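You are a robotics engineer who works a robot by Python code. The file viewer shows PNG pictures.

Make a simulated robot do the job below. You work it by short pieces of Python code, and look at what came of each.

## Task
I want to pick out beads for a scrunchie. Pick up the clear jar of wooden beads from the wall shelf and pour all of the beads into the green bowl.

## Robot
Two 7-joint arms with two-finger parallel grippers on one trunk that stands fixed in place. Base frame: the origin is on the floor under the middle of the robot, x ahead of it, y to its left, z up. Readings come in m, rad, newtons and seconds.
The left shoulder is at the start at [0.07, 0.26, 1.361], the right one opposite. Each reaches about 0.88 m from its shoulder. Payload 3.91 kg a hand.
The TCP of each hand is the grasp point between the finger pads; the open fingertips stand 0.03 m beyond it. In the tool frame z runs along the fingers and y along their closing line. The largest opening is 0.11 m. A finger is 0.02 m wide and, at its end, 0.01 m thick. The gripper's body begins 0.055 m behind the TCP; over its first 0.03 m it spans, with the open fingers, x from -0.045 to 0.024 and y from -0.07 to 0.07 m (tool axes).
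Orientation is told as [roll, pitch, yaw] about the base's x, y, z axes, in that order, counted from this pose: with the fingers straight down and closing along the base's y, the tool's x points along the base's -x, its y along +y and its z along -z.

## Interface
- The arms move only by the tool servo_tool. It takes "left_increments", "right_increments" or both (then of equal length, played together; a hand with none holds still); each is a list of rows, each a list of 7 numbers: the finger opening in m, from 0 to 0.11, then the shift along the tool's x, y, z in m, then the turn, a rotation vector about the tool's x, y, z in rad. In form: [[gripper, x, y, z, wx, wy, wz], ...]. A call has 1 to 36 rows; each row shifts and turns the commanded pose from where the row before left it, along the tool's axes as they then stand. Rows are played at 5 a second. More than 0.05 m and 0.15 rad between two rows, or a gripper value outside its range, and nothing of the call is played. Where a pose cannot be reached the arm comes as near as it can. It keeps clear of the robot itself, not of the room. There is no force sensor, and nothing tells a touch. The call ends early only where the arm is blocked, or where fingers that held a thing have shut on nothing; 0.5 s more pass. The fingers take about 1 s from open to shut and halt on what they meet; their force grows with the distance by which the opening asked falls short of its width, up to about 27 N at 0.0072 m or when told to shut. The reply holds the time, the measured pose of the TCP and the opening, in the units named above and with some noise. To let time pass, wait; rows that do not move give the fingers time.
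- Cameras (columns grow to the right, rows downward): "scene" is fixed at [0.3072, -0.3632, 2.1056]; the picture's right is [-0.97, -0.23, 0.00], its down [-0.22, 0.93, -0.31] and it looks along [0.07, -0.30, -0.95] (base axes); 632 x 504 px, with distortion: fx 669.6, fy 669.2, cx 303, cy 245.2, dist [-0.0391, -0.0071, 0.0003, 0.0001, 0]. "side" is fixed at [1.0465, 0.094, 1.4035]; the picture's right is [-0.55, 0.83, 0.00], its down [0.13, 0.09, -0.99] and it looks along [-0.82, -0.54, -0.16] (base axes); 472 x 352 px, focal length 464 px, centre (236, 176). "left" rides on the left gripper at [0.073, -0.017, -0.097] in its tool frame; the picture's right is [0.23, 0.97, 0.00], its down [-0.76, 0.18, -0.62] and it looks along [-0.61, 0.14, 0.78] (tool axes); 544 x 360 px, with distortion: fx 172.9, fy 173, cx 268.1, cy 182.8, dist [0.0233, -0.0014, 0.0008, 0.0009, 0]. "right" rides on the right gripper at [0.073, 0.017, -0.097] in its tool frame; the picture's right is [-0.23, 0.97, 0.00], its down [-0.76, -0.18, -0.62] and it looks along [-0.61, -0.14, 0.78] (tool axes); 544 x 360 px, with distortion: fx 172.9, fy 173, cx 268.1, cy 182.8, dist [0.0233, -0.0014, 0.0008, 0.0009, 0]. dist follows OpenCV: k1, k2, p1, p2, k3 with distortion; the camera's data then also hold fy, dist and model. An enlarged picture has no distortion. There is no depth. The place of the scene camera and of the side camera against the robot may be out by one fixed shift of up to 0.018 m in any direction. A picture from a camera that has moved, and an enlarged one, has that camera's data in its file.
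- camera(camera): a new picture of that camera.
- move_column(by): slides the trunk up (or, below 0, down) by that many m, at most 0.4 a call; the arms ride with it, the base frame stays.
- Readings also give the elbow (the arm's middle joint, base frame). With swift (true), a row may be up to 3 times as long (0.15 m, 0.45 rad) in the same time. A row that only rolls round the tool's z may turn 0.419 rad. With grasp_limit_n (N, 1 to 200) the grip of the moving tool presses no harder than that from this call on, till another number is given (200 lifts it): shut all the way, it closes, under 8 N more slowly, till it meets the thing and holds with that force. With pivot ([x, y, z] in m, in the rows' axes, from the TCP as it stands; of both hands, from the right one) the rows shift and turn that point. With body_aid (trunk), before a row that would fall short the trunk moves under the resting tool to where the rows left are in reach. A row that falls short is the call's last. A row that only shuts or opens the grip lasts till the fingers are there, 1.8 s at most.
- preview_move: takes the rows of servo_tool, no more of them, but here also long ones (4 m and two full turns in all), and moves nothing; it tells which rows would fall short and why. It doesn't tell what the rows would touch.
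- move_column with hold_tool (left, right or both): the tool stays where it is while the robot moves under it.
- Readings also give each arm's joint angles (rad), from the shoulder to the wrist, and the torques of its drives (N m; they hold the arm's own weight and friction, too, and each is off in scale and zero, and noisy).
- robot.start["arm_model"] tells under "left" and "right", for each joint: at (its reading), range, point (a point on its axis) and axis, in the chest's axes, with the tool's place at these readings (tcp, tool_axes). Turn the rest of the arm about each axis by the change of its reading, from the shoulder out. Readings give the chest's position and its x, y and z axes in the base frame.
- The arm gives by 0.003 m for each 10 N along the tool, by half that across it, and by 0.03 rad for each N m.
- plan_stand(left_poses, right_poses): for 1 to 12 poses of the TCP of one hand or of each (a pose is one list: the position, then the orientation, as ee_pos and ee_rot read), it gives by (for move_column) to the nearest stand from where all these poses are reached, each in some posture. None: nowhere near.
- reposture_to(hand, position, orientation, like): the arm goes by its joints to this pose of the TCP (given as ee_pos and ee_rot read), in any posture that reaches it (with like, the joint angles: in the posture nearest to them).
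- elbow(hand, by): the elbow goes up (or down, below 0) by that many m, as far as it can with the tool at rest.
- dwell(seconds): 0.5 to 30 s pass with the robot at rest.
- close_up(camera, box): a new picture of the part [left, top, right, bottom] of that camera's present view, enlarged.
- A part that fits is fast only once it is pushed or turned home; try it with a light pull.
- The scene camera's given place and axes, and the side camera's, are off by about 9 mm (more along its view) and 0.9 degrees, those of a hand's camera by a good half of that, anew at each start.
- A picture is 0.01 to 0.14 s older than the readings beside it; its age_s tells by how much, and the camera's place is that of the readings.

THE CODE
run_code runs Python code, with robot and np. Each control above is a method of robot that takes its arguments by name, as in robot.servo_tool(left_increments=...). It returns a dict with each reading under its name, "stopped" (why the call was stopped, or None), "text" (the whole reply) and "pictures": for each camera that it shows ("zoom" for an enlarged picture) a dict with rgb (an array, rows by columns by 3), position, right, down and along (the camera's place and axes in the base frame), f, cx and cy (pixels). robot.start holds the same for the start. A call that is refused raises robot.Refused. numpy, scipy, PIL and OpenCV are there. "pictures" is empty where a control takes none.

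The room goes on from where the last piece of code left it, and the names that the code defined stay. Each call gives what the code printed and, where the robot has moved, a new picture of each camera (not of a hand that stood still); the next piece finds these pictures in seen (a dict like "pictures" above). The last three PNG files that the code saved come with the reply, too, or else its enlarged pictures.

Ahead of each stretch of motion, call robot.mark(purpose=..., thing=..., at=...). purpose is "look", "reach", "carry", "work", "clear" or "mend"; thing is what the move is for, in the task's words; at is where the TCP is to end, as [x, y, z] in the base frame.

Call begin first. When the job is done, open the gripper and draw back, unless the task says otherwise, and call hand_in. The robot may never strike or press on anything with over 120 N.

Request:
begin()

```text
The code runs in /workdir/runs/start0.
clock: 0.0
left_ee_pos: [0.3846, -0.0285, 1.3773]
left_ee_rot: [0.001, 0.0, 0.0]
left_finger_gap: 0.11
left_joint angles: [2.539, -0.033, -1.836, 1.759, -1.03, 0.89, -2.798]
left_joint torques: [14.74, 7.46, 4.2, -5.01, -0.03, -0.06, 0.05]
left_elbow: [0.29, 0.2205, 1.6689]
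right_ee_pos: [0.3162, -0.4526, 1.3901]
right_ee_rot: [0.001, 0.0, 0.001]
right_finger_gap: 0.1101
right_joint angles: [0.12, 2.395, 0.232, 2.138, -1.318, 0.864, 2.306]
right_joint torques: [7.57, 12.44, 4.89, -5.95, 0.05, 0.01, -0.08]
right_elbow: [0.0674, -0.5148, 1.6467]
trunk travel left (down, up): [-0.871, 0.069]
chest position: [0.0006, -0.0001, 1.3615]
chest axes: [[1.0, 0.0, -0.0001], [0.0, 1.0, 0.0002], [0.0001, -0.0002, 1.0]]
at 0 s; pictures: scene, right, left, side
```

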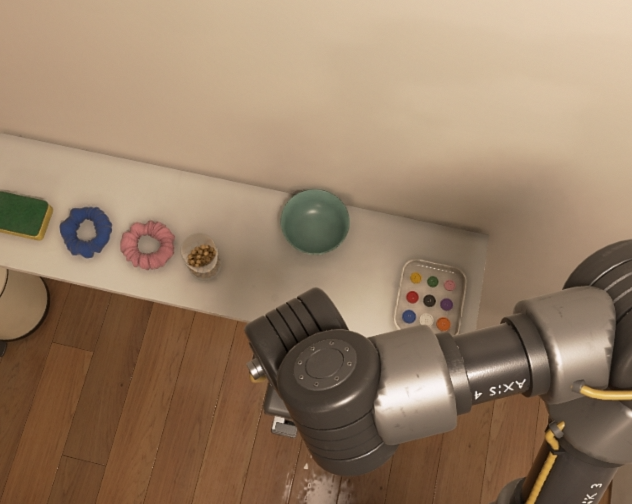

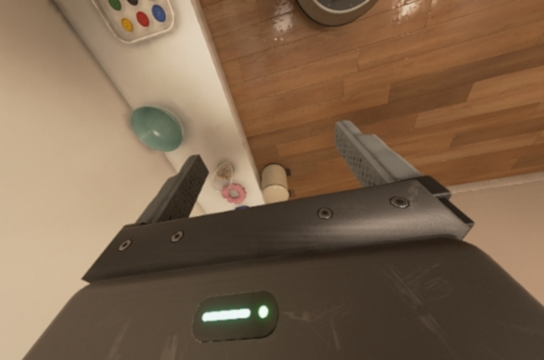

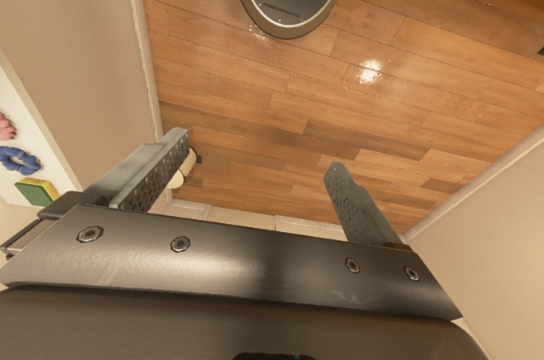

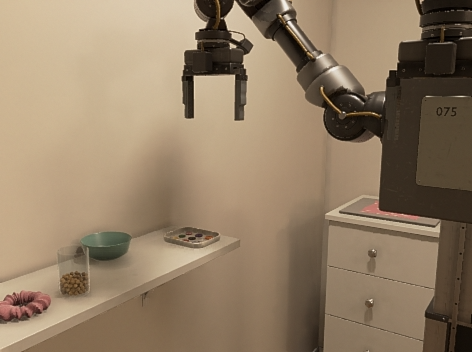

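```python
import numpy as np, json
from PIL import Image
print(robot.start.keys())
print(robot.start['arm_model'])
for k,p in robot.start['pictures'].items():
    print(k,{a:b for a,b in p.items() if a!='rgb'})
z1=robot.close_up(camera='scene',box=[160,170,370,310])
z2=robot.close_up(camera='side',box=[40,210,160,310])
z3=robot.close_up(camera='right',box=[110,90,270,210])
for i,z in enumerate([z1,z2,z3]):
    p=z['pictures']['zoom']; print({a:b for a,b in p.items() if a!='rgb'},p['rgb'].shape)
    Image.fromarray(p['rgb']).save(f'z{i}.png')
```

```text
dict_keys(['stopped', 'text', 'clock', 'left_ee_pos', 'left_ee_rot', 'left_finger_gap', 'left_joint angles', 'left_joint torques', 'left_elbow', 'right_ee_pos', 'right_ee_rot', 'right_finger_gap', 'right_joint angles', 'right_joint torques', 'right_elbow', 'trunk travel left (down, up)', 'chest position', 'chest axes', 'pictures', 'arm_model'])
{'left': {'at': [2.53963, -0.03264, -1.83521, 1.75877, -1.02887, 0.88994, -2.79724], 'range': [[-1.15192, 2.96706], [-0.40143, 2.56563], [-2.56563, 2.56563], [0.03491, 2.51327], [-1.46608, 1.46608], [-2.00713, 2.00713], [-3.00197, 3.00197]], 'point': [[0.0699, 0.1881, 0.0], [0.0699, 0.2604, 0.0], [0.1341, 0.2567, 0.0936], [0.2901, 0.2182, 0.3064], [0.329, -0.0069, 0.2551], [0.3857, -0.0272, 0.2063], [0.3857, -0.0272, 0.1513]], 'axis': [[0.0, -1.0, 0.0002], [-0.8243, 0.0001, 0.5661], [-0.5658, 0.0325, -0.8239], [0.8005, 0.2611, -0.5395], [-0.5928, 0.2122, -0.7769], [0.3371, 0.9415, -0.0001], [0.0002, 0.0001, 1.0]], 'slides': [False, False, False, False, False, False, False], 'tcp': [0.3857, -0.0272, 0.0163], 'tool_axes': [[-1.0, -0.0004, 0.0002], [-0.0004, 1.0, -0.0001], [-0.0002, -0.0001, -1.0]]}, 'right': {'at': [0.12025, 2.39477, 0.23161, 2.13838, -1.31703, 0.86341, 2.30558], 'range':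 [[-1.15192, 2.96706], [-0.40143, 2.56563], [-2.56563, 2.56563], [0.03491, 2.51327], [-1.46608, 1.46608], [-2.00713, 2.00713], [-3.00197, 3.00197]], 'point': [[0.0699, -0.1875, 0.0001], [0.0699, -0.2599, 0.0001], [0.0598, -0.337, 0.0829], [0.0659, -0.5116, 0.2843], [0.2758, -0.4089, 0.2701], [0.3153, -0.4526, 0.2198], [0.3153, -0.4526, 0.1648]], 'axis': [[0.0, -1.0, 0.0002], [-0.9928, 0.0, -0.1201], [-0.0881, -0.6792, 0.7287], [-0.3073, 0.7144, 0.6287], [0.4351, -0.4821, 0.7605], [0.7421, 0.6703, 0.0004], [0.0006, -0.0001, -1.0]], 'slides': [False, False, False, False, False, False, False], 'tcp': [0.3154, -0.4527, 0.0298], 'tool_axes': [[-1.0, 0.0002, -0.0006], [0.0002, 1.0, -0.0001], [0.0006, -0.0001, -1.0]]}}
scene {'position': array([ 0.3072, -0.3632,  2.1056]), 'right': array([-0.9731, -0.2302,  0.    ]), 'down': array([-0.2189,  0.9254, -0.3093]), 'along': array([ 0.0712, -0.301 , -0.951 ]), 'f': 669.6, 'cx': 303.0, 'cy': 245.2, 'fy': 669.2, 'dist': array([-0.0391, -0.0071,  0.0003,  0.0001,  0.    ]), 'model': 'radial', 'age_s': 0.039}
right {'position': array([ 0.2419, -0.4357,  1.4882]), 'right': array([2.276e-01, 9.738e-01, 4.000e-04]), 'down': array([ 0.7621, -0.1784,  0.6224]), 'along': array([ 0.6061, -0.1414, -0.7827]), 'f': 172.9, 'cx': 268.1, 'cy': 182.8, 'fy': 173.0, 'dist': array([ 0.0233, -0.0014,  0.0008,  0.0009,  0.    ]), 'model': 'radial', 'age_s': 0.032}
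left {'position': array([ 0.3129, -0.0446,  1.4754]), 'right': array([-2.286e-01,  9.735e-01, -6.000e-04]), 'down': array([0.7618, 0.1792, 0.6226]), 'along': array([ 0.6062,  0.1419, -0.7825]), 'f': 172.9, 'cx': 268.1, 'cy': 182.8, 'fy': 173.0, 'dist': array([ 0.0233, -0.0014,  0.0008,  0.0009,  0.    ]), 'model': 'radial', 'age_s': 0.035}
side {'position': array([1.0465, 0.094 , 1.4035]), 'right': array([-0.5509,  0.8346,  0.    ]), 'down': array([ 0.1299,  0.0857, -0.9878]), 'along': array([-0.8244, -0.5442, -0.1556]), 'f': 463.9, 'cx': 236.0, 'cy': 176.0, 'age_s': 0.028}
{'position': array([ 0.3072, -0.3632,  2.1056]), 'right': array([-0.9731, -0.2302,  0.    ]), 'down': array([-0.2189,  0.9254, -0.3093]), 'along': array([ 0.0712, -0.301 , -0.951 ]), 'f': 2011.4, 'cx': 430.6, 'cy': 267.7, 'age_s': 0.039} (504, 632, 3)
{'position': array([1.0465, 0.094 , 1.4035]), 'right': array([-0.5509,  0.8346,  0.    ]), 'down': array([ 0.1299,  0.0857, -0.9878]), 'along': array([-0.8244, -0.5442, -0.1556]), 'f': 1632.8, 'cx': 714.7, 'cy': -119.7, 'age_s': 0.028} (352, 472, 3)
{'position': array([ 0.2419, -0.4357,  1.4882]), 'right': array([2.276e-01, 9.738e-01, 4.000e-04]), 'down': array([ 0.7621, -0.1784,  0.6224]), 'along': array([ 0.6061, -0.1414, -0.7827]), 'f': 518.8, 'cx': 502.5, 'cy': 276.8, 'age_s': 0.032} (358, 544, 3)
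at 0 s; pictures: z0.png, z1.png, z2.png
```

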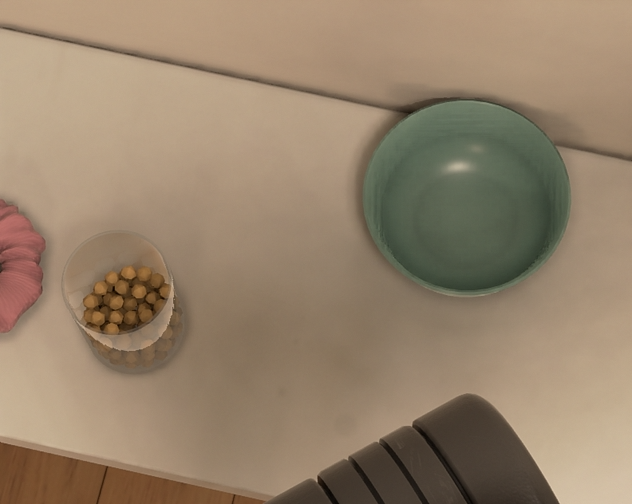

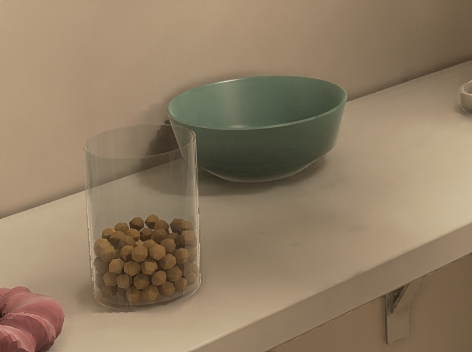

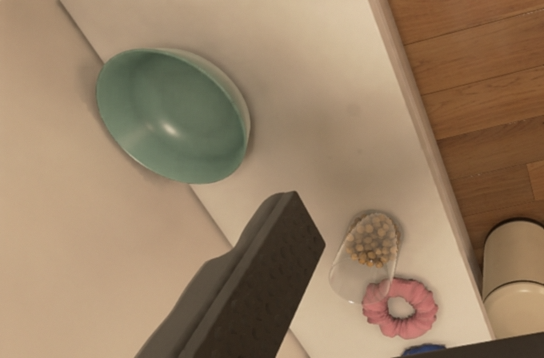

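```python
import cv2
S=robot.start['pictures']
def ray(p,u,v):
    if 'dist' in p and p['dist'] is not None:
        K=np.array([[p['f'],0,p['cx']],[0,p.get('fy',p['f']),p['cy']],[0,0,1]])
        x,y=cv2.undistortPoints(np.array([[[u,v]]],float),K,np.array(p['dist']))[0,0]
    else:
        x,y=(u-p['cx'])/p['f'],(v-p['cy'])/p['f']
    d=p['along']+x*p['right']+y*p['down']
    return np.array(p['position']),d/np.linalg.norm(d)
def proj(p,X):
    X=np.atleast_2d(X)-p['position']
    c=np.stack([X@p['right'],X@p['down'],X@p['along']],1)
    if 'dist' in p and p['dist'] is not None:
        K=np.array([[p['f'],0,p['cx']],[0,p.get('fy',p['f']),p['cy']],[0,0,1]])
        return cv2.projectPoints(c,np.zeros(3),np.zeros(3),K,np.array(p['dist']))[0][:,0]
    return np.stack([p['cx']+p['f']*c[:,0]/c[:,2],p['cy']+p['f']*c[:,1]/c[:,2]],1)
def tri(*rs):
    A=np.zeros((3,3));b=np.zeros(3)
    for o,d in rs:
        M=np.eye(3)-np.outer(d,d);A+=M;b+=M@o
    X=np.linalg.solve(A,b)
    return X,[np.linalg.norm(np.cross(X-o,d)) for o,d in rs]
def atz(r,z):
    o,d=r;return o+d*(z-o[2])/d[2]
Z1,Z2,Z3=[z['pictures']['zoom'] for z in (z1,z2,z3)]
np.set_printoptions(precision=4,suppress=True)
print('jar top',tri(ray(Z1,117,283),ray(Z2,139,141)))
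print('jar bot',tri(ray(Z1,135,326),ray(Z2,148,288)))
print('bowl top',tri(ray(Z1,467,197),ray(Z2,257,102)))
za=robot.close_up(camera='scene',box=[150,215,255,299])['pictures']['zoom']
zb=robot.close_up(camera='side',box=[35,240,113,299])['pictures']['zoom']
zc=robot.close_up(camera='right',box=[180,150,270,210])['pictures']['zoom']
for i,p in enumerate([za,zb,zc]):
    Image.fromarray(p['rgb']).resize((p['rgb'].shape[1]*2,p['rgb'].shape[0]*2),Image.LANCZOS).save(f'z{i}.png')
```

```text
jar top (array([ 0.5268, -0.6205,  1.1361]), [np.float64(0.007038166086132286), np.float64(0.00703816608613179)])
jar bot (array([ 0.5283, -0.62  ,  1.0554]), [np.float64(0.008353000371251492), np.float64(0.008353000371251263)])
bowl top (array([ 0.3668, -0.7172,  1.1015]), [np.float64(0.008493766031366565), np.float64(0.008493766031366739)])
at 0 s; pictures: z0.png, z1.png, z2.png
```

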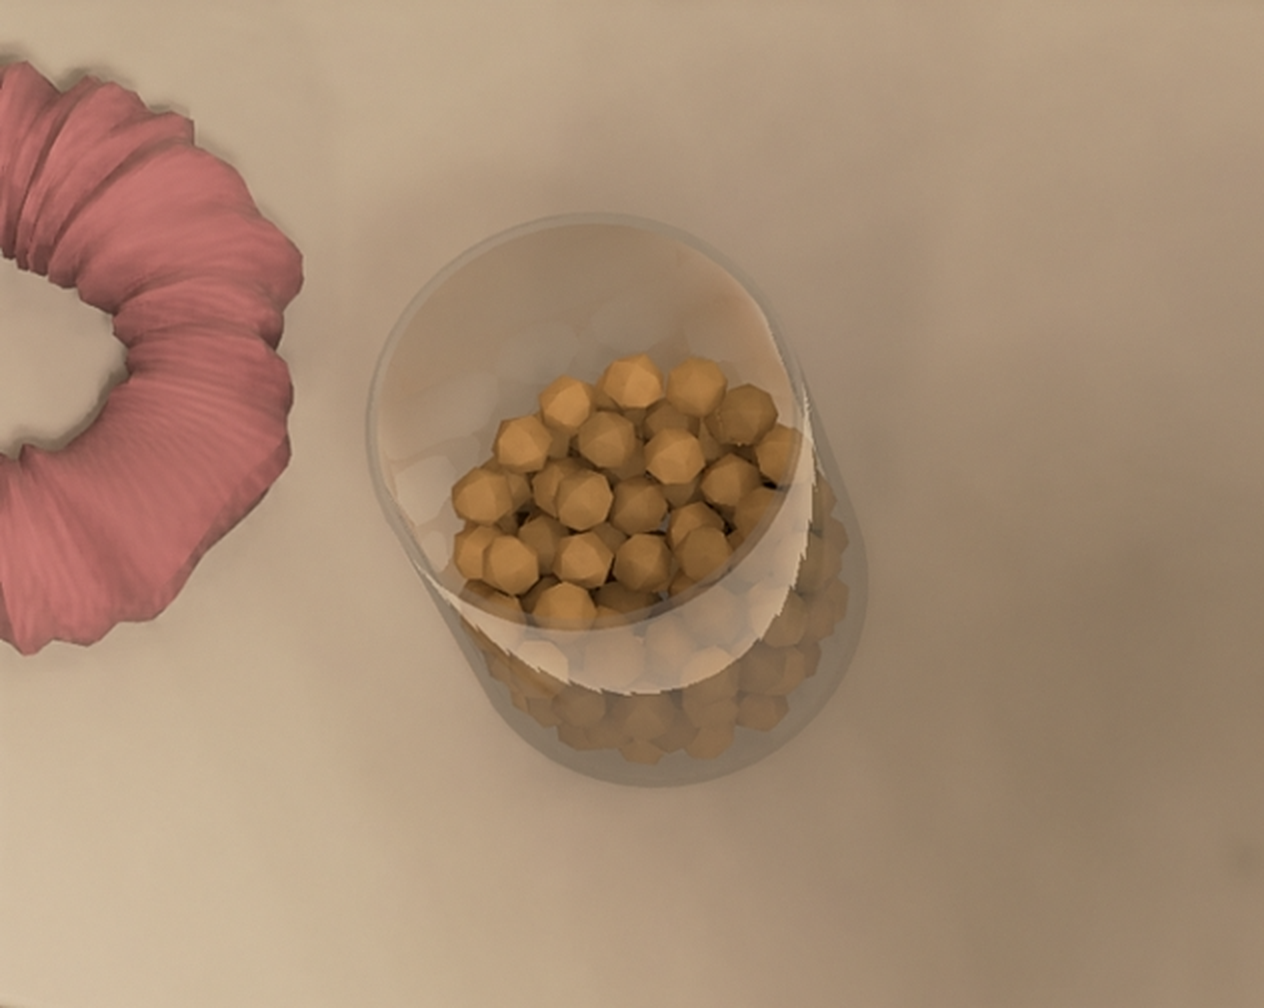

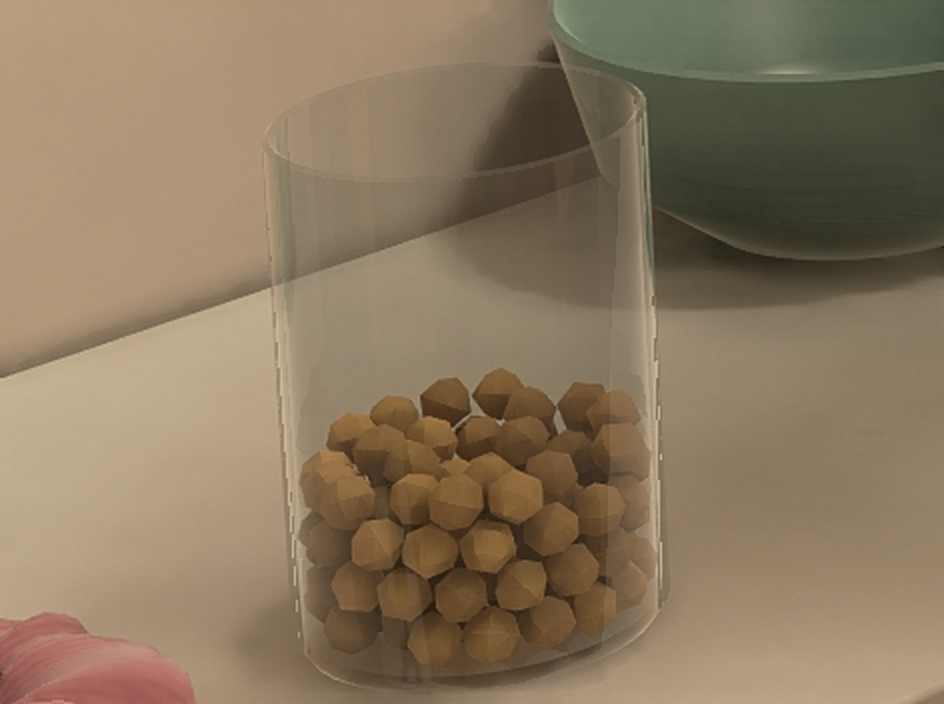

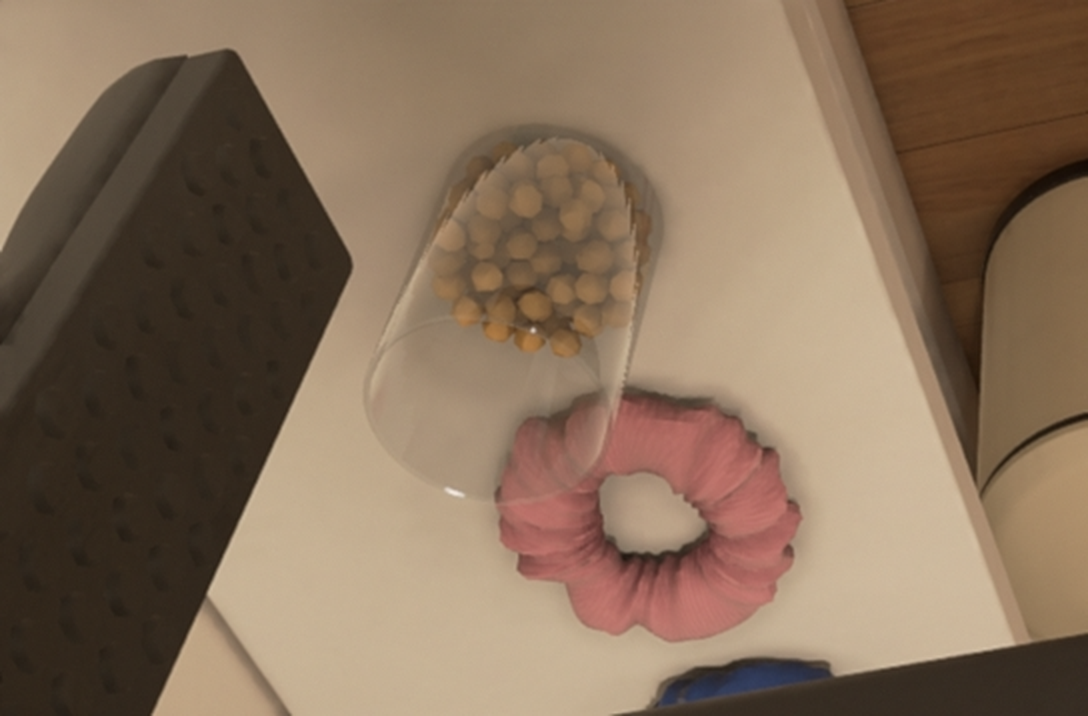

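```python
print('jar top',tri(ray(za,588/2,421/2),ray(zb,455/2,121/2),ray(zc,490/2,408/2)))
print(' sc+r',tri(ray(za,588/2,421/2),ray(zc,490/2,408/2)))
print(' si+r',tri(ray(zb,455/2,121/2),ray(zc,490/2,408/2)))
print('jar bot',tri(ray(za,660/2,585/2),ray(zb,484/2,625/2),ray(zc,553/2,213/2)))
print(' si+r',tri(ray(zb,484/2,625/2),ray(zc,553/2,213/2)))
print('bowl top',tri(ray(Z1,467,197),ray(Z2,257,102),ray(Z3,171,116)))
print(' si+r',tri(ray(Z2,257,102),ray(Z3,171,116)))
for z in (1.04,1.055):
    print('z',z)
    for n,u,v in [('back',0,133),('back',487,235),('front',0,266),('front',245,320),('pink',147,245),('tray',430,298),('pink edge',175,245)]:
        print(n,atz(ray(S['scene'],u,v),z))
print(proj(S['side'],[[0.3162,-0.4526-0.06,1.3901-0.03],[0.3162,-0.4526+0.06,1.3901-0.03]]))
zd=robot.close_up(camera='side',box=[160,30,280,130])['pictures']['zoom']
ze=robot.close_up(camera='scene',box=[230,330,335,450])['pictures']['zoom']
zf=robot.close_up(camera='side',box=[66,215,145,275])['pictures']['zoom']
for i,p in enumerate([zd,ze,zf]):
    Image.fromarray(p['rgb']).resize((p['rgb'].shape[1]*2,p['rgb'].shape[0]*2),Image.LANCZOS).save(f'z{i}.png')
print(2*proj(zd,[[0.3162,-0.4526-0.06,1.3901-0.03],[0.3162,-0.4526+0.06,1.3901-0.03]]))
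print(2*proj(ze,[[0.3162,-0.4526-0.06,1.3901-0.03],[0.3162,-0.4526+0.06,1.3901-0.03]]))
```

```text
jar top (array([ 0.5171, -0.6289,  1.1249]), [np.float64(0.01733069288118257), np.float64(0.005989370539073199), np.float64(0.015307590807749152)])
 sc+r (array([ 0.5461, -0.6531,  1.0618]), [np.float64(0.007684705507231188), np.float64(0.0076847055072312605)])
 si+r (array([ 0.5047, -0.6328,  1.1228]), [np.float64(0.004959453328538844), np.float64(0.00495945332853885)])
jar bot (array([ 0.518 , -0.6299,  1.0423]), [np.float64(0.019249387935183417), np.float64(0.0062531828367460235), np.float64(0.015598258398290744)])
 si+r (array([ 0.505 , -0.6338,  1.039 ]), [np.float64(0.003421627784396117), np.float64(0.003421627784396093)])
bowl top (array([ 0.3523, -0.7259,  1.0918]), [np.float64(0.02093281370095917), np.float64(0.0035983823141769256), np.float64(0.018774389023725514)])
 si+r (array([ 0.3375, -0.7327,  1.0867]), [np.float64(0.00521446522533644), np.float64(0.005214465225336427)])
z 1.04
back [ 0.963  -0.7813  1.04  ]
back [ 0.0891 -0.7896  1.04  ]
front [ 0.8713 -0.5484  1.04  ]
front [ 0.4489 -0.5551  1.04  ]
pink [ 0.6417 -0.6406  1.04  ]
tray [ 0.1641 -0.6599  1.04  ]
pink edge [ 0.5958 -0.6514  1.04  ]
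z 1.055
back [ 0.9538 -0.7754  1.055 ]
back [ 0.0922 -0.7836  1.055 ]
front [ 0.8633 -0.5458  1.055 ]
front [ 0.4469 -0.5524  1.055 ]
pink [ 0.637  -0.6367  1.055 ]
tray [ 0.1662 -0.6557  1.055 ]
pink edge [ 0.5918 -0.6474  1.055 ]
[[184.6427 124.6254]
 [233.9853 126.246 ]]
[[223.0731 666.1514]
 [570.4177 677.5595]]
[[993.5192 -39.746 ]
 [788.1149 858.0145]]
at 0 s; pictures: z0.png, z1.png, z2.png
```

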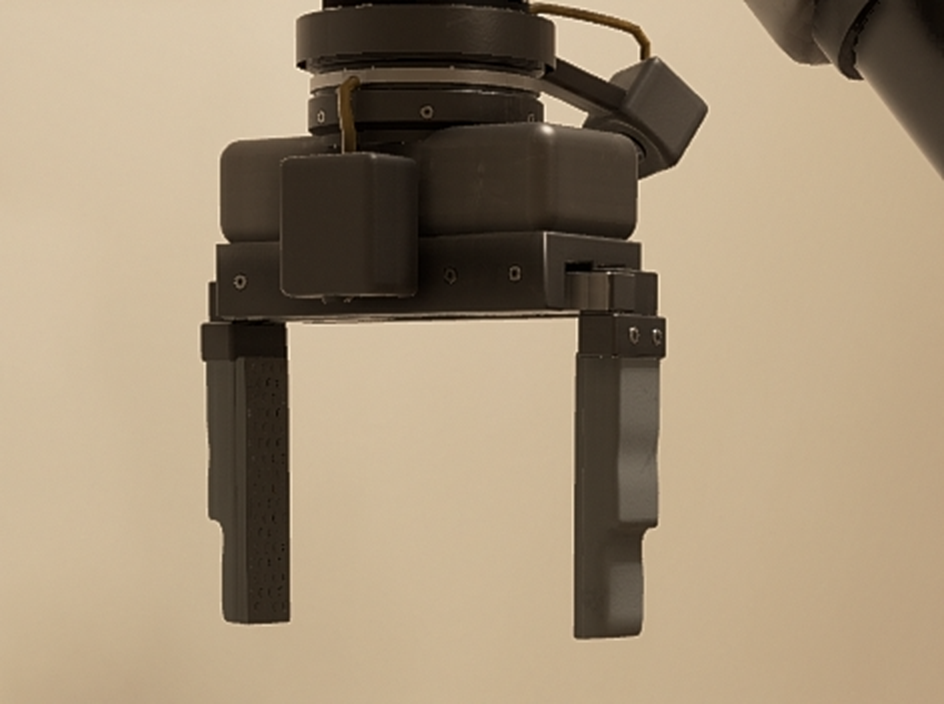

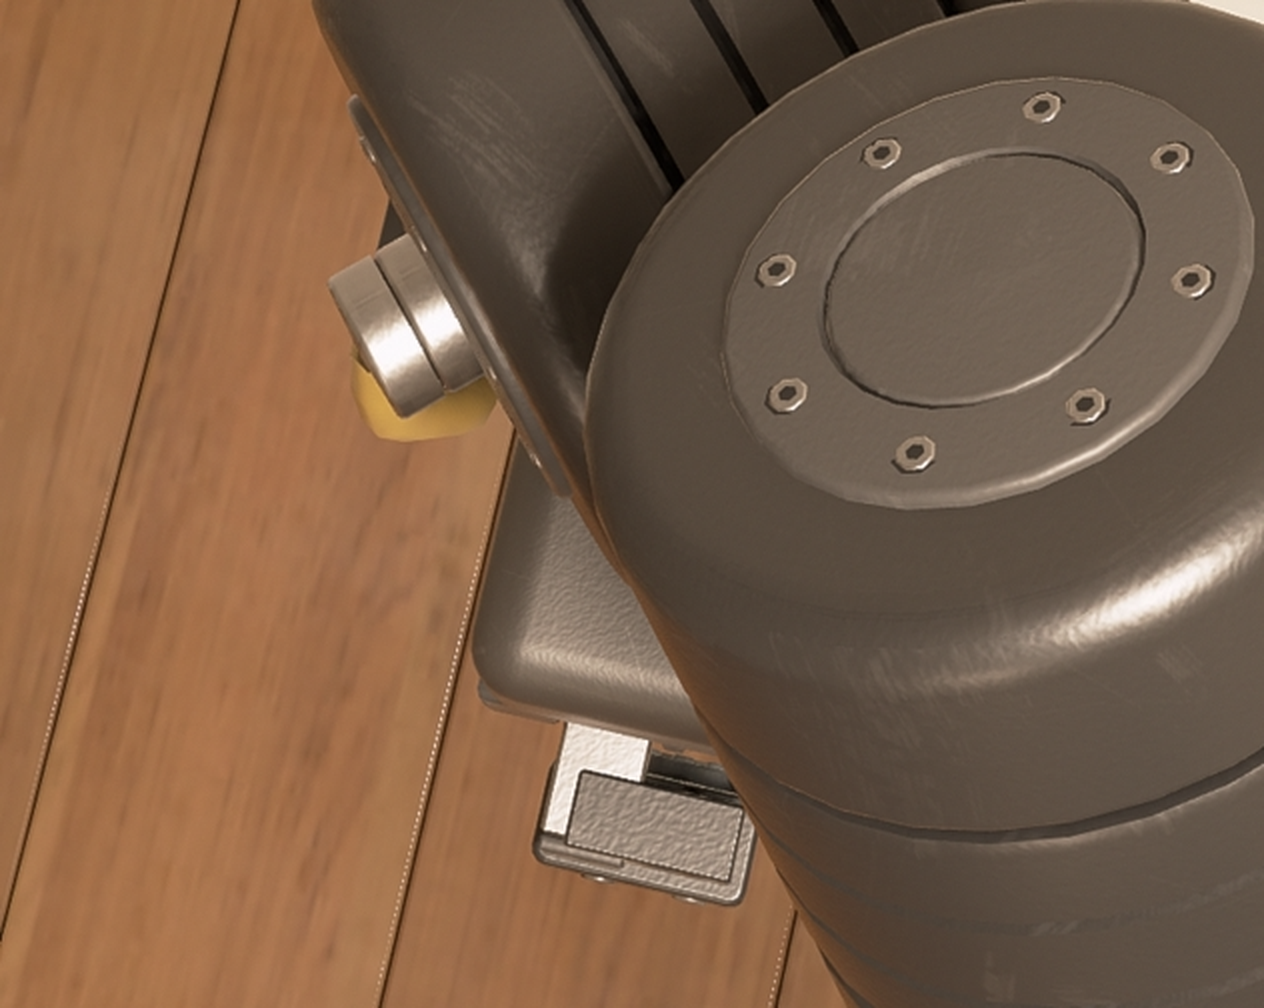

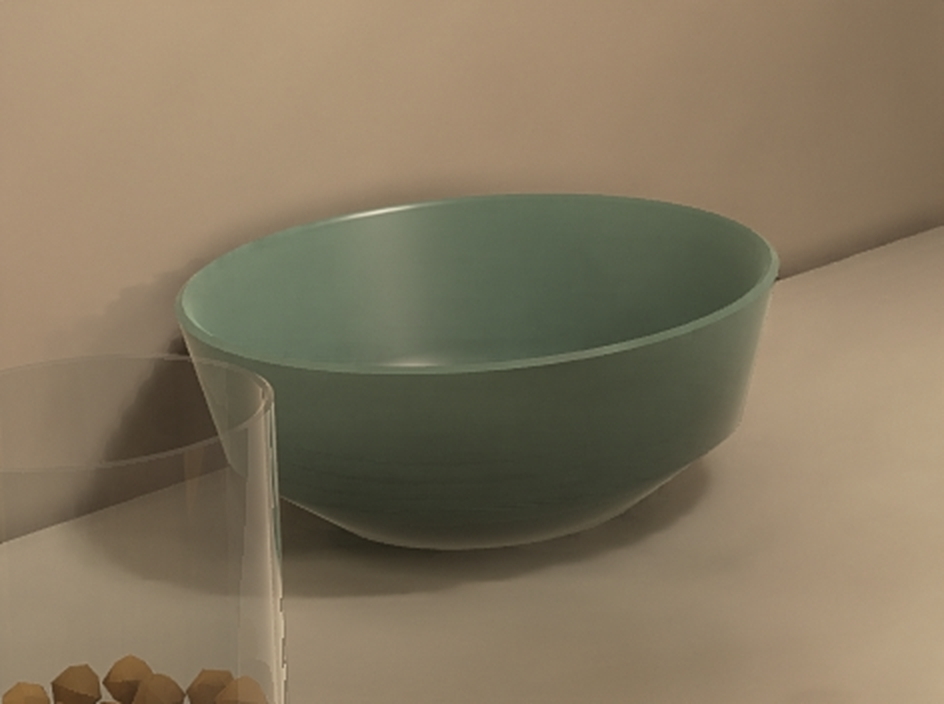

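```python
def zoom(cam,box,name=None,s=2):
    p=robot.close_up(camera=cam,box=box)['pictures']['zoom']
    if name: Image.fromarray(p['rgb']).resize((p['rgb'].shape[1]*s,p['rgb'].shape[0]*s),Image.LANCZOS).save(name)
    return p
zg=zoom('scene',[370,215,520,335],'z0.png')
zh=zoom('right',[85,0,185,66],'z1.png')
zi=zoom('side',[160,205,250,272],'z2.png')
```

```text
at 0 s; pictures: z0.png, z1.png, z2.png
```

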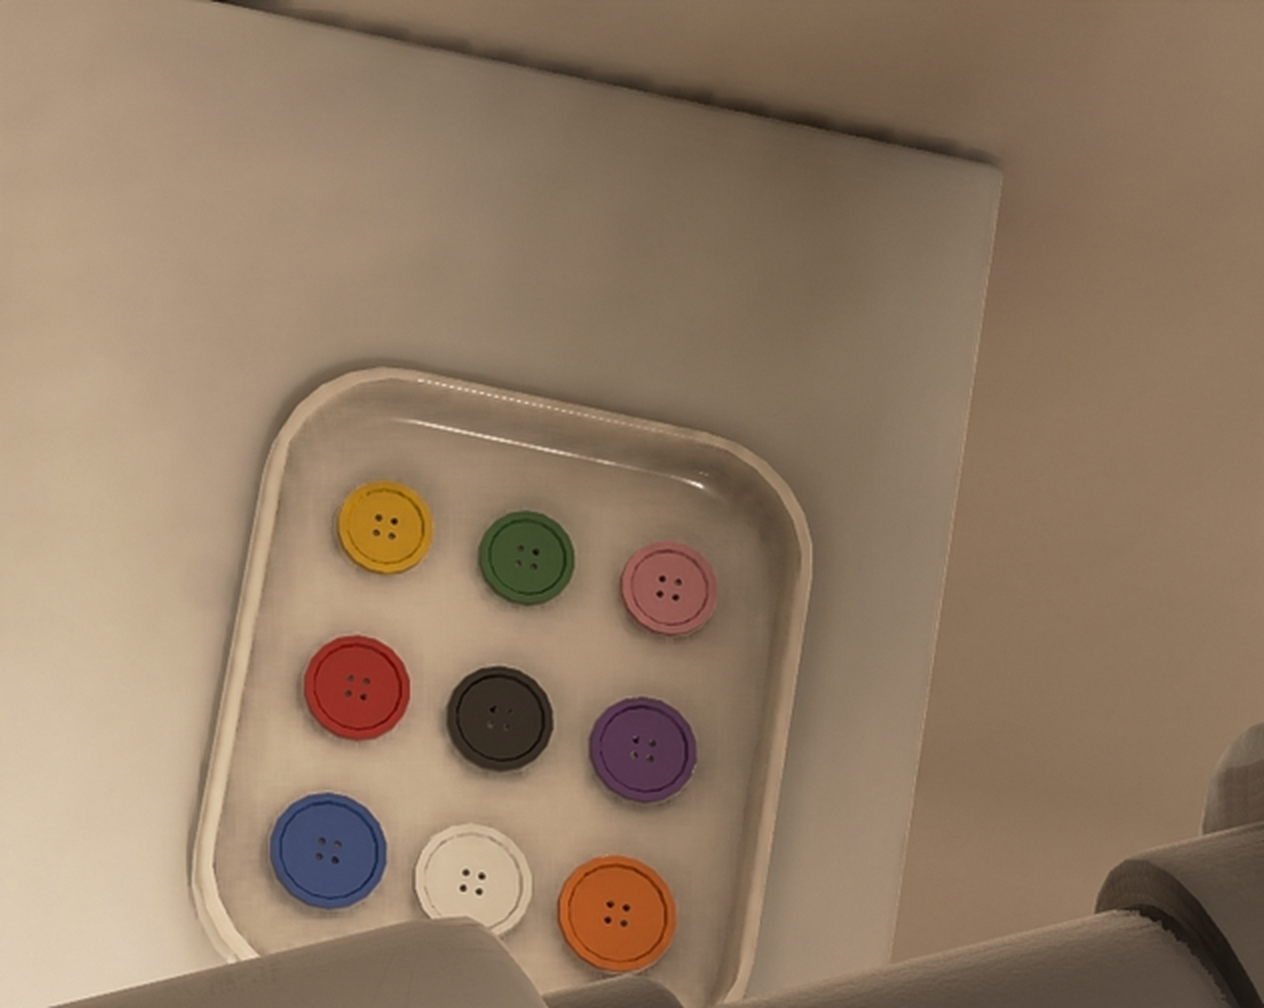

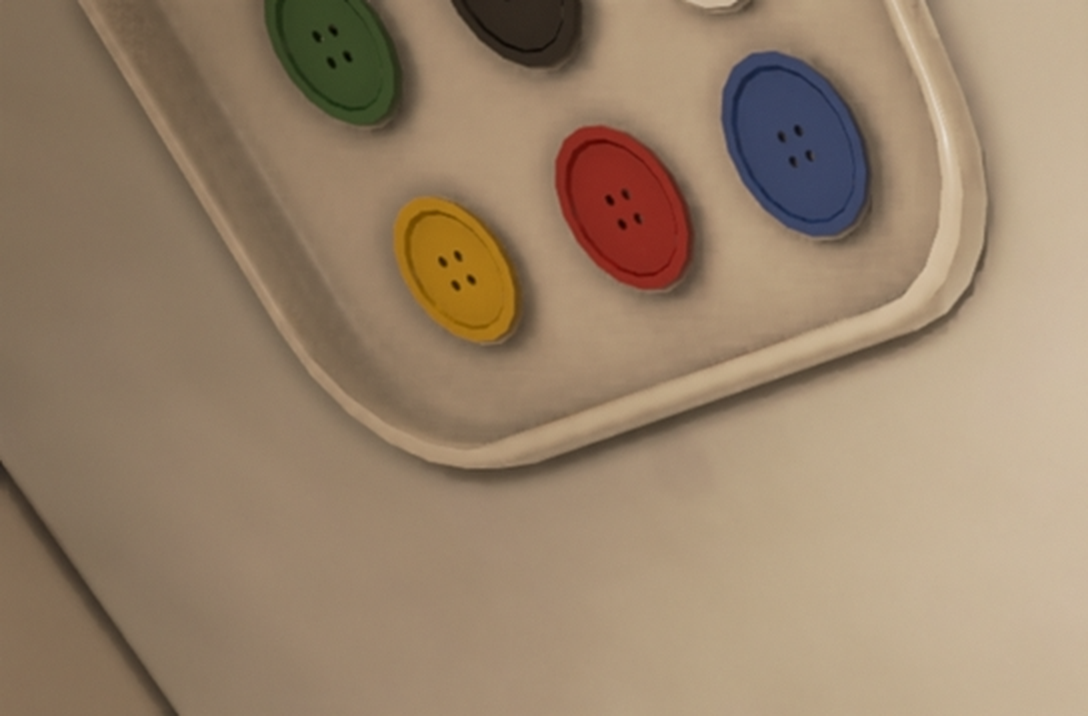

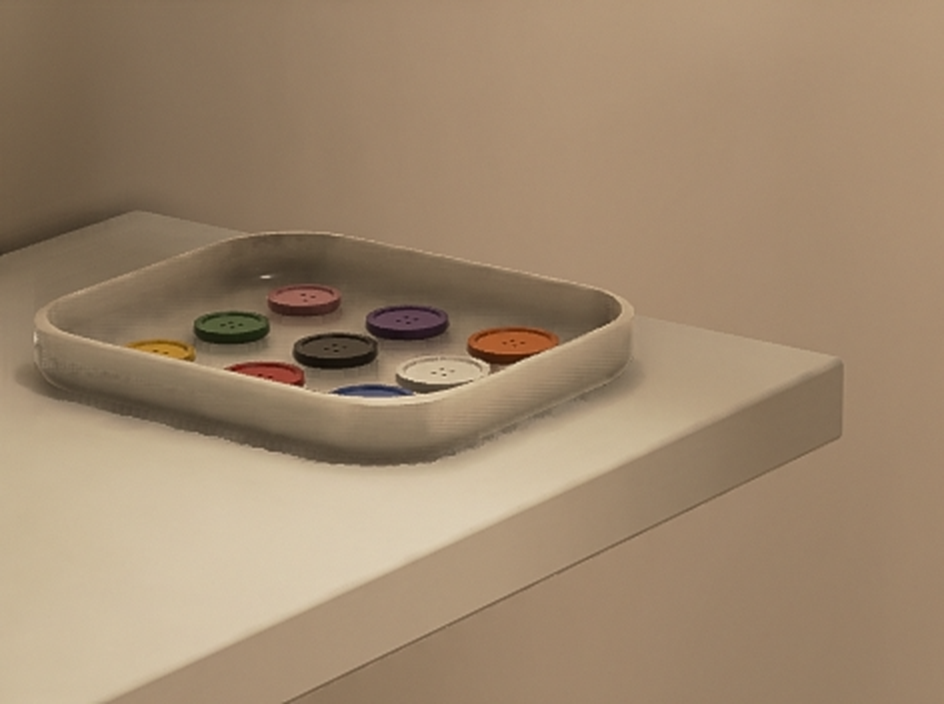

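```python
zj=zoom('right',[310,105,400,165],'z0.png')
zk=zoom('right',[112,98,202,158],'z1.png')
zl=zoom('scene',[262,180,367,264],'z2.png')
```

```text
at 0 s; pictures: z0.png, z1.png, z2.png
```

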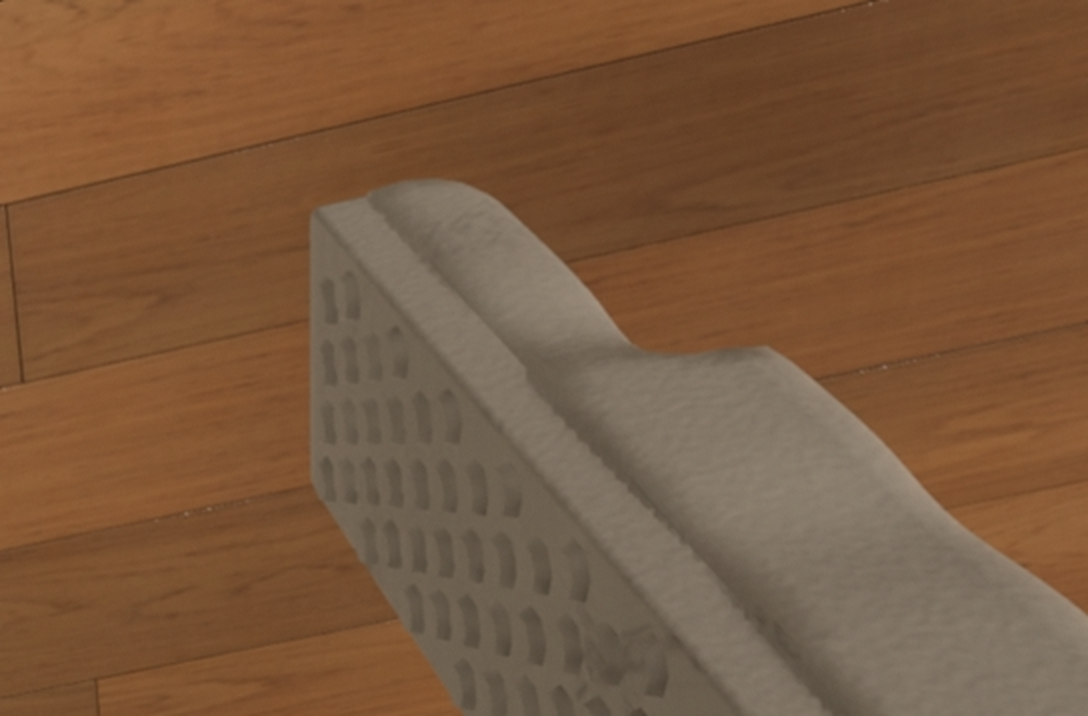

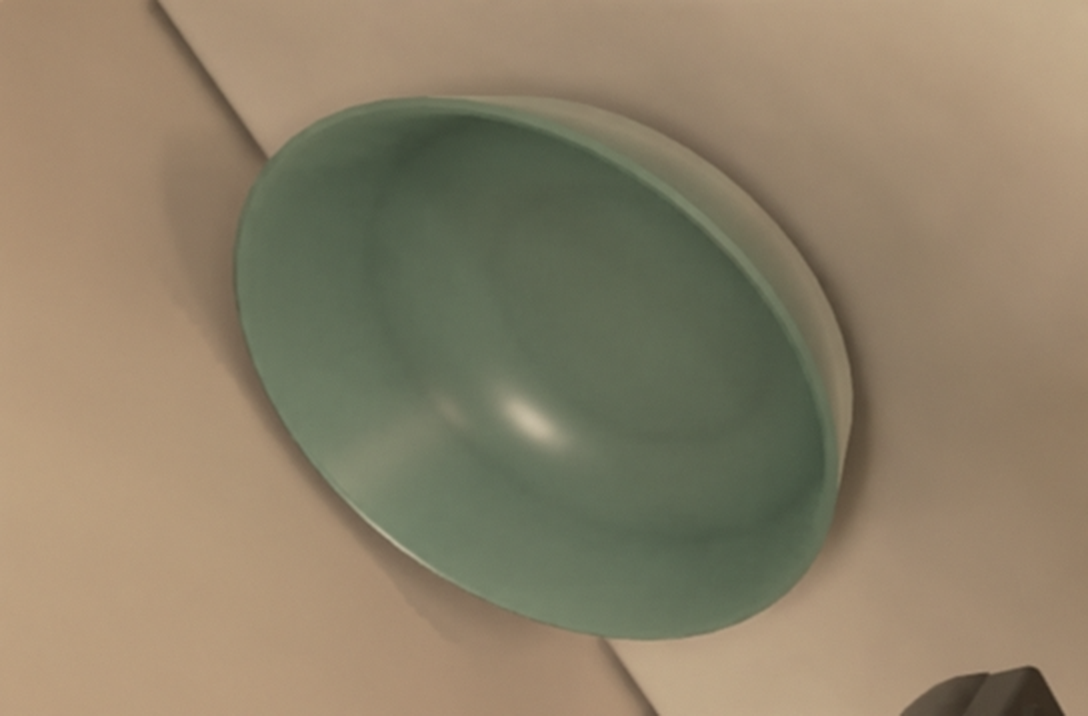

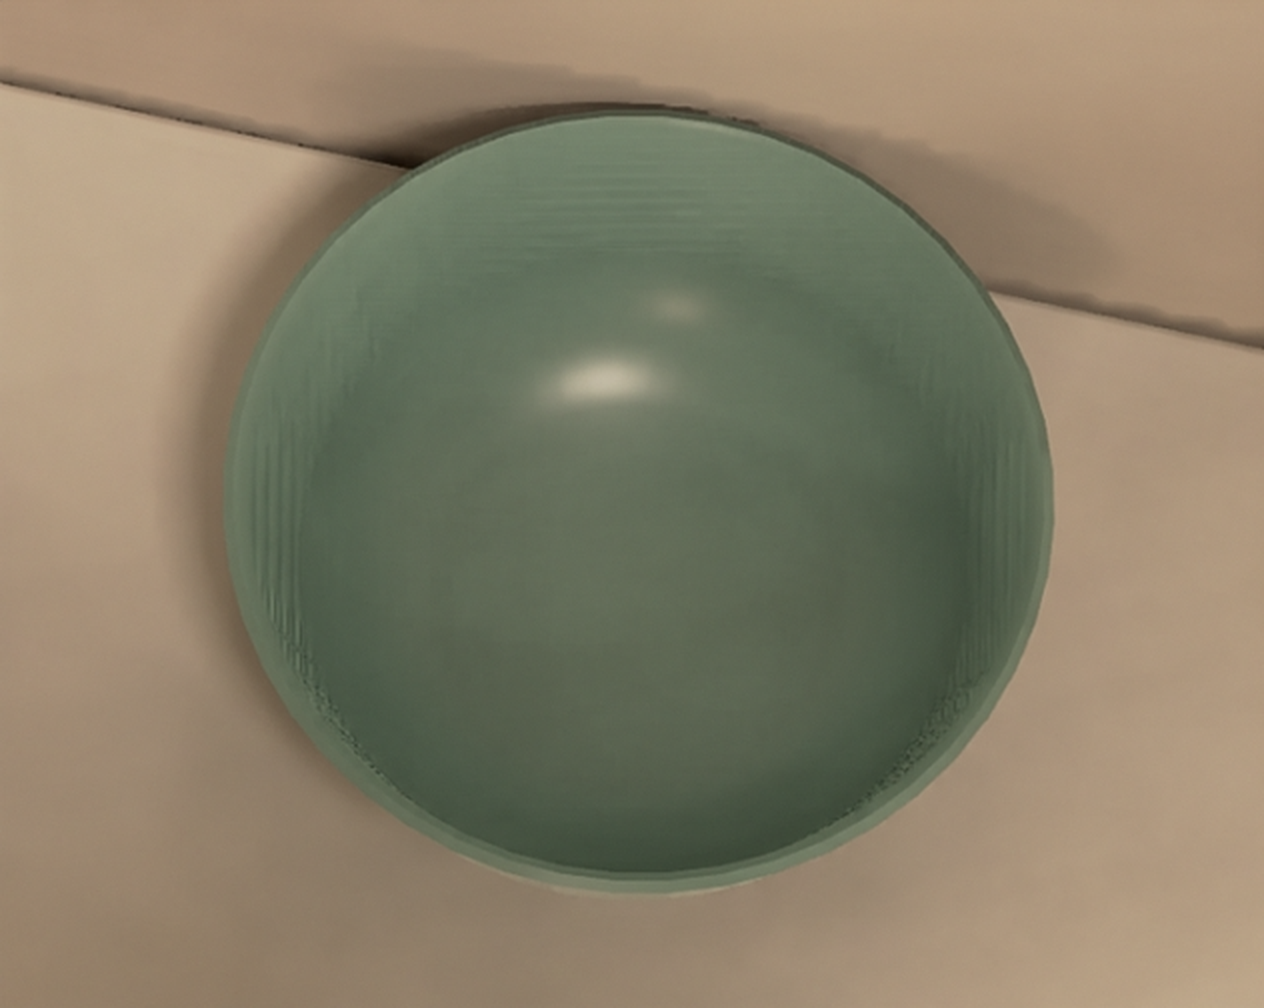

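```python
from scipy.spatial.transform import Rotation as Rot, Slerp
from scipy.optimize import least_squares
R0=np.diag([-1.,1,-1])
def Rof(rpy): return Rot.from_euler('xyz',rpy).as_matrix()@R0
def rpyof(R): return Rot.from_matrix(R@R0).as_euler('xyz')
def corr(p,c):
    # c: shift(3) & rot(3) in the camera's own axes
    A=np.stack([p['right'],p['down'],p['along']],1)
    B=A@Rot.from_rotvec(c[3:]).as_matrix()
    q=dict(p);q['position']=p['position']+A@c[:3];q['right'],q['down'],q['along']=B.T
    return q
tcp0=np.array([0.3158,-0.4526,1.3907]);Rt0=Rof([0.0005,0,0.0005])
# observations: (cam,pic,u,v) in 2x px
pts={
'yellow':[('scene',zg,385,527),('right',zh,457,270)],
'green':[('scene',zg,527,558),('right',zh,332,46),('side',zi,231,325)],
'red':[('scene',zg,357,688),('right',zh,624,209),('side',zi,266,375)],
'blue':[('scene',zg,329,851),('right',zh,796,146)],
'pinkb':[('scene',zg,669,588),('side',zi,304,297)],
'orange':[('scene',zg,617,913),('side',zi,514,343)],
'white':[('scene',zg,472,882),('side',zi,443,372)],
'corner':[('scene',zg,1001,167),('side',zi,137,209)],
}
known=[('side',zd,247,624,tcp0+Rt0@[-0.01,-0.055,0.03]),('side',zd,290,621,tcp0+Rt0@[0.01,-0.055,0.03]),('side',zd,576,639,tcp0+Rt0@[-0.01,0.055,0.03]),
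('right',zc,232,48,tcp0+Rt0@[0.01,-0.055,0.03]),('right',zc,353,266,tcp0+Rt0@[-0.01,-0.055,0.03]),
('right',zj,311,211,tcp0+Rt0@[0.01,0.055,0.03]),('right',zj,311,484,tcp0+Rt0@[-0.01,0.055,0.03])]
circ={
'jt':[('scene',za,[(590,212),(366,425),(590,631),(811,420),(440,266),(745,272),(700,602)]),
      ('side',zb,[(263,146),(647,99),(400,180),(530,62),(350,87),(560,157)]),
      ('right',zc,[(364,395),(455,494),(520,501),(590,471),(440,317),(390,340)])],
'jb':[('scene',za,[(660,787),(868,590),(810,724),(540,750)]),
      ('side',zb,[(420,690),(550,676),(640,637),(330,675)]),
      ('right',zc,[(540,124),(620,150),(661,215),(480,139)])],
'bt':[('scene',zl,[(640,110),(224,500),(640,893),(1054,500),(415,168),(990,293),(465,857),(850,838)]),
      ('side',zf,[(176,308),(779,262),(560,193),(400,374),(600,350),(300,228),(700,209)]),
      ('right',zk,[(235,270),(425,97),(838,470),(650,640),(268,162),(400,548),(700,207)])]}
lines={'back':[('scene',zl,[(0,82),(400,166),(1000,293),(1264,348)]),('scene',zg,[(240,6),(990,165)]),('scene',Z1,[(0,56),(400,136)]),
               ('right',zk,[(160,0),(268,158),(608,640),(660,716)]),('right',zh,[(0,460),(180,716)]),('right',zc,[(208,598),(290,716)]),
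               ('side',zf,[(0,543),(780,280),(944,226)]),('side',zb,[(0,378),(260,292)])],
       'front':[('right',zc,[(780,0),(1018,640)]),('side',zi,[(838,360),(105,703)])]}
for k in known:
    print(k[0],k[2:4],2*proj(k[1],k[4])[0])
cams=['scene','side','right']
def unpack(x):
    C={c:x[6*i:6*i+6] for i,c in enumerate(cams)}
    i=18
    g=dict(zip(['jx','jy','jzt','jr','zs','bx','by','bz','br','yb','yf','sl','jrb','sx','sy','sz'],x[i:i+16]));i+=16
    P={k:x[i+3*j:i+3*j+3] for j,k in enumerate(pts)}
    return C,g,P
def px(u): return (u+0.5)/2-0.5
th=np.linspace(0,2*np.pi,361)
def segdist(q,uv):
    a=uv[:-1];b=uv[1:];d=b-a;t=np.clip(((q-a)*d).sum(1)/(d*d).sum(1),0,1)
    e=q-a-t[:,None]*d;n=np.linalg.norm(e,axis=1);k=n.argmin()
    return n[k]*np.sign(d[k,0]*e[k,1]-d[k,1]*e[k,0])
sig={'scene':0.0005,'side':0.0006,'right':0.0015}
def res(x):
    C,g,P=unpack(x);r=[]
    sh=np.array([g['sx'],g['sy'],g['sz']]);r+=list(sh/0.008)
    for c in cams:
        if c=='right': r+=list(C[c][:3]/0.003)+list(C[c][3:]/0.006)
        else:
            A=np.stack([S[c]['right'],S[c]['down'],S[c]['along']],1)
            r+=list((C[c][:3]-A.T@sh)/[0.005,0.005,0.009])+list(C[c][3:]/0.01)
    for k,ob in pts.items():
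        for c,p,u,v in ob: r+=list((proj(corr(p,C[c]),P[k])[0]-[px(u),px(v)])/p['f']/sig[c])
    for c,p,u,v,X in known:
        r+=list((proj(corr(p,C[c]),X)[0]-[px(u),px(v)])/p['f']*np.linalg.norm(X-p['position'])/0.001)
    cc={'jt':(g['jx'],g['jy'],g['jzt'],g['jr']),'jb':(g['jx'],g['jy'],g['zs'],g['jrb']),'bt':(g['bx'],g['by'],g['bz'],g['br'])}
    for k,ob in circ.items():
        a,b,z,rr=cc[k];X=np.stack([a+rr*np.cos(th),b+rr*np.sin(th),z+0*th],1)
        for c,p,L in ob:
            uv=proj(corr(p,C[c]),X)
            for q in L: r.append(segdist(px(np.array(q,float)),uv)/p['f']/sig[c]/1.5)
    for k,ob in lines.items():
        y=g['yb'] if k=='back' else g['yf']
        for c,p,L in ob:
            q=corr(p,C[c]);n=np.cross(np.array([0.4,y,g['zs']])-q['position'],[1,g['sl'],0]);n/=np.linalg.norm(n)
            for u,v in L: r.append(n@ray(q,px(u),px(v))[1]/sig[c]/2)
    r.append((P['corner'][2]-g['zs'])/0.001)
    zb_=[P[k][2] for k in ['yellow','green','red','blue','pinkb','orange','white']];r+=list((np.array(zb_)-np.mean(zb_))/0.0005)
    return np.array(r)
x0=np.r_[np.zeros(18),[0.51,-0.63,1.125,0.028,1.04,0.345,-0.73,1.09,0.055,-0.79,-0.56,0,0.028,0,0,0],np.concatenate([tri(*[ray(p,u/2,v/2) for c,p,u,v in ob])[0] for ob in pts.values()])]
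sol=least_squares(res,x0,x_scale=0.01,loss='soft_l1')
C,g,P=unpack(sol.x)
cov=np.linalg.inv(sol.jac.T@sol.jac);sd=np.sqrt(np.diag(cov))
print(sol.cost,len(sol.fun),np.abs(sol.fun).max());print(C)
for (k,v),s in zip(g.items(),sd[18:]):print(k,round(v,4),round(s,4))
print(P)
```

```text
side (247, 624) [214.9631 665.8837]
side (290, 621) [259.4762 663.2187]
side (576, 639) [534.8684 676.1704]
right (232, 48) [285.1131 143.8732]
right (353, 266) [401.9333 358.5157]
right (311, 211) [318.4378 343.7362]
right (311, 484) [316.4778 610.4522]
12.87160262197408 157 1.9275043177119977
{'scene': array([ 0.0067, -0.0042, -0.0064, -0.0078,  0.0148,  0.0044]), 'side': array([-0.003 , -0.0019,  0.0185, -0.0119, -0.0078, -0.0063]), 'right': array([ 0.0022,  0.0058,  0.0041, -0.0084, -0.0006,  0.002 ])}
jx 0.5144 0.0024
jy -0.6319 0.0023
jzt 1.1207 0.0028
jr 0.0284 0.0004
zs 1.0385 0.0037
bx 0.3506 0.002
by -0.7324 0.003
bz 1.0826 0.0033
br 0.0566 0.0006
yb -0.7893 0.0037
yf -0.555 0.0022
sl 0.0056 0.0054
jrb 0.0275 0.0006
sx -0.0051 0.0067
sy -0.0054 0.0058
sz 0.0014 0.0044
{'yellow': array([ 0.1683, -0.6867,  1.0445]), 'green': array([ 0.14  , -0.687 ,  1.0445]), 'red': array([ 0.1681, -0.6532,  1.0447]), 'blue': array([ 0.168 , -0.6202,  1.0445]), 'pinkb': array([ 0.1117, -0.6871,  1.0446]), 'orange': array([ 0.1114, -0.6207,  1.0444]), 'white': array([ 0.1399, -0.6204,  1.0444]), 'corner': array([ 0.0585, -0.7911,  1.0387])}
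at 0 s; pictures: none, as the robot has not moved
```

```python
def cp(p,c): return corr(p,C[c])
print('pink centre',tri(ray(cp(S['scene'],'scene'),147.5,245),ray(cp(zc,'right'),650/2,513/2)))
for uv in [(302,270),(293,390),(285,465),(195,125),(160,615)]:
    print(atz(ray(cp(za,'scene'),uv[0]/2,uv[1]/2),1.05))
for uv in [(497,530),(520,425),(620,390),(720,405),(800,515),(680,640),(570,600)]:
    print('r',atz(ray(cp(zc,'right'),uv[0]/2,uv[1]/2),1.05))
zm=zoom('side',[0,270,80,330],'z0.png')
im=np.array(Image.open('z0.png'))
for z,col in [(1.0385,(0,255,0)),(1.0585,(255,255,0)),(1.0685,(0,255,255))]:
    X=np.stack([0.607+0.032*np.cos(th),-0.625+0.032*np.sin(th),z+0*th],1)
    cv2.polylines(im,[np.int32(2*proj(cp(zm,'side'),X))],True,col,1)
Image.fromarray(im).save('z0.png')
AM=robot.start['arm_model']['right']
def fk(q,chest=np.array([0.0006,-0.0001,1.3615])):
    R=np.eye(3);t=np.zeros(3);P=[]
    for i in range(7):
        p=np.array(AM['point'][i]);a=np.array(AM['axis'][i]);a=a/np.linalg.norm(a)
        P.append(R@p+t+chest)
        Ri=Rot.from_rotvec(a*(q[i]-AM['at'][i])).as_matrix()
        t=t+R@(p-Ri@p);R=R@Ri
    return R@np.array(AM['tcp'])+t+chest,R@np.array(AM['tool_axes']).T,np.array(P)
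def Rgrasp(yaw,pitch):
    y,p=np.radians([yaw,pitch])
    z=np.array([np.cos(y)*np.cos(p),np.sin(y)*np.cos(p),-np.sin(p)])
    x=np.array([np.cos(y)*np.sin(p),np.sin(y)*np.sin(p),np.cos(p)])
    return np.stack([x,np.cross(z,x),z],1)
def rows_from(p0,Rr0,poses,grips):
    rows=[];p,R=np.array(p0),Rr0
    if np.isscalar(grips): grips=[grips]*len(poses)
    for (p1,R1),gp in zip(poses,grips):
        rows.append([float(gp)]+[float(a) for a in R.T@(p1-p)]+[float(a) for a in Rot.from_matrix(R.T@R1).as_rotvec()])
        p,R=p1,R1
    return rows
def interp(p0,Ra,p1,Rb,n,ease=False):
    w=Rot.from_matrix(Ra.T@Rb).as_rotvec();out=[]
    for k in range(1,n+1):
        s=k/n
        if ease: s=(1-np.cos(np.pi*s))/2
        out.append((p0+(p1-p0)*s,Ra@Rot.from_rotvec(w*s).as_matrix()))
    return out
for yaw in (-45,-60,-75):
    Rg=Rgrasp(yaw,25);pg=np.array([0.514,-0.632,1.08]);pre=pg-0.09*Rg[:,2]
    poses=interp(tcp0,Rt0,pre,Rg,20)+interp(pre,Rg,pg,Rg,4)
    r=robot.preview_move(right_increments=rows_from(tcp0,Rt0,poses,0.08));print(yaw,r)
```

```text
pink centre (array([ 0.6163, -0.642 ,  1.0442]), [np.float64(0.0005190947281241773), np.float64(0.0005190947281243239)])
[ 0.5738 -0.6629  1.05  ]
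[ 0.5702 -0.6458  1.05  ]
[ 0.5682 -0.6351  1.05  ]
[ 0.5943 -0.6801  1.05  ]
[ 0.5789 -0.6105  1.05  ]
r [ 0.6074 -0.685   1.05  ]
r [ 0.572  -0.6632  1.05  ]
r [ 0.5667 -0.6319  1.05  ]
r [ 0.578  -0.6071  1.05  ]
r [ 0.6219 -0.5982  1.05  ]
r [ 0.6623 -0.649   1.05  ]
r [ 0.6388 -0.675   1.05  ]
-45 {'stopped': None, 'text': 'every row is in reach', 'every row is in reach': '', 'pictures': {}}
-60 {'stopped': None, 'text': 'right hand would fall short: row 15, 16, 17, 19 (row 15: joint 2, 5 at its end (1 is at the shoulder); short by 0.016 m and 0.122 rad; another posture of the arm reaches the last pose; with body_aid the robot looks for a place from which the rows are in reach)', 'right hand would fall short': 'row 15, 16, 17, 19 (row 15: joint 2, 5 at its end (1 is at the shoulder); short by 0.016 m and 0.122 rad; another posture of the arm reaches the last pose; with body_aid the robot looks for a place from which the rows are in reach)', 'pictures': {}}
-75 {'stopped': None, 'text': 'right hand would fall short: row 12, 13, 14, 15, 16, 17, 18, 19, 20 (row 12: joint 2, 5 at its end (1 is at the shoulder); short by 0.005 m and 0.035 rad; another posture of the arm reaches the last pose; with body_aid the robot looks for a place from which the rows are in reach)', 'right hand would fall short': 'row 12, 13, 14, 15, 16, 17, 18, 19, 20 (row 12: joint 2, 5 at its end (1 is at the shoulder); short by 0.005 m and 0.035 rad; another posture of the arm reaches the last pose; with body_aid the robot looks for a place from which the rows are in reach)', 'pictures': {}}
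at 0 s; pictures: scene, side, z0.png
```

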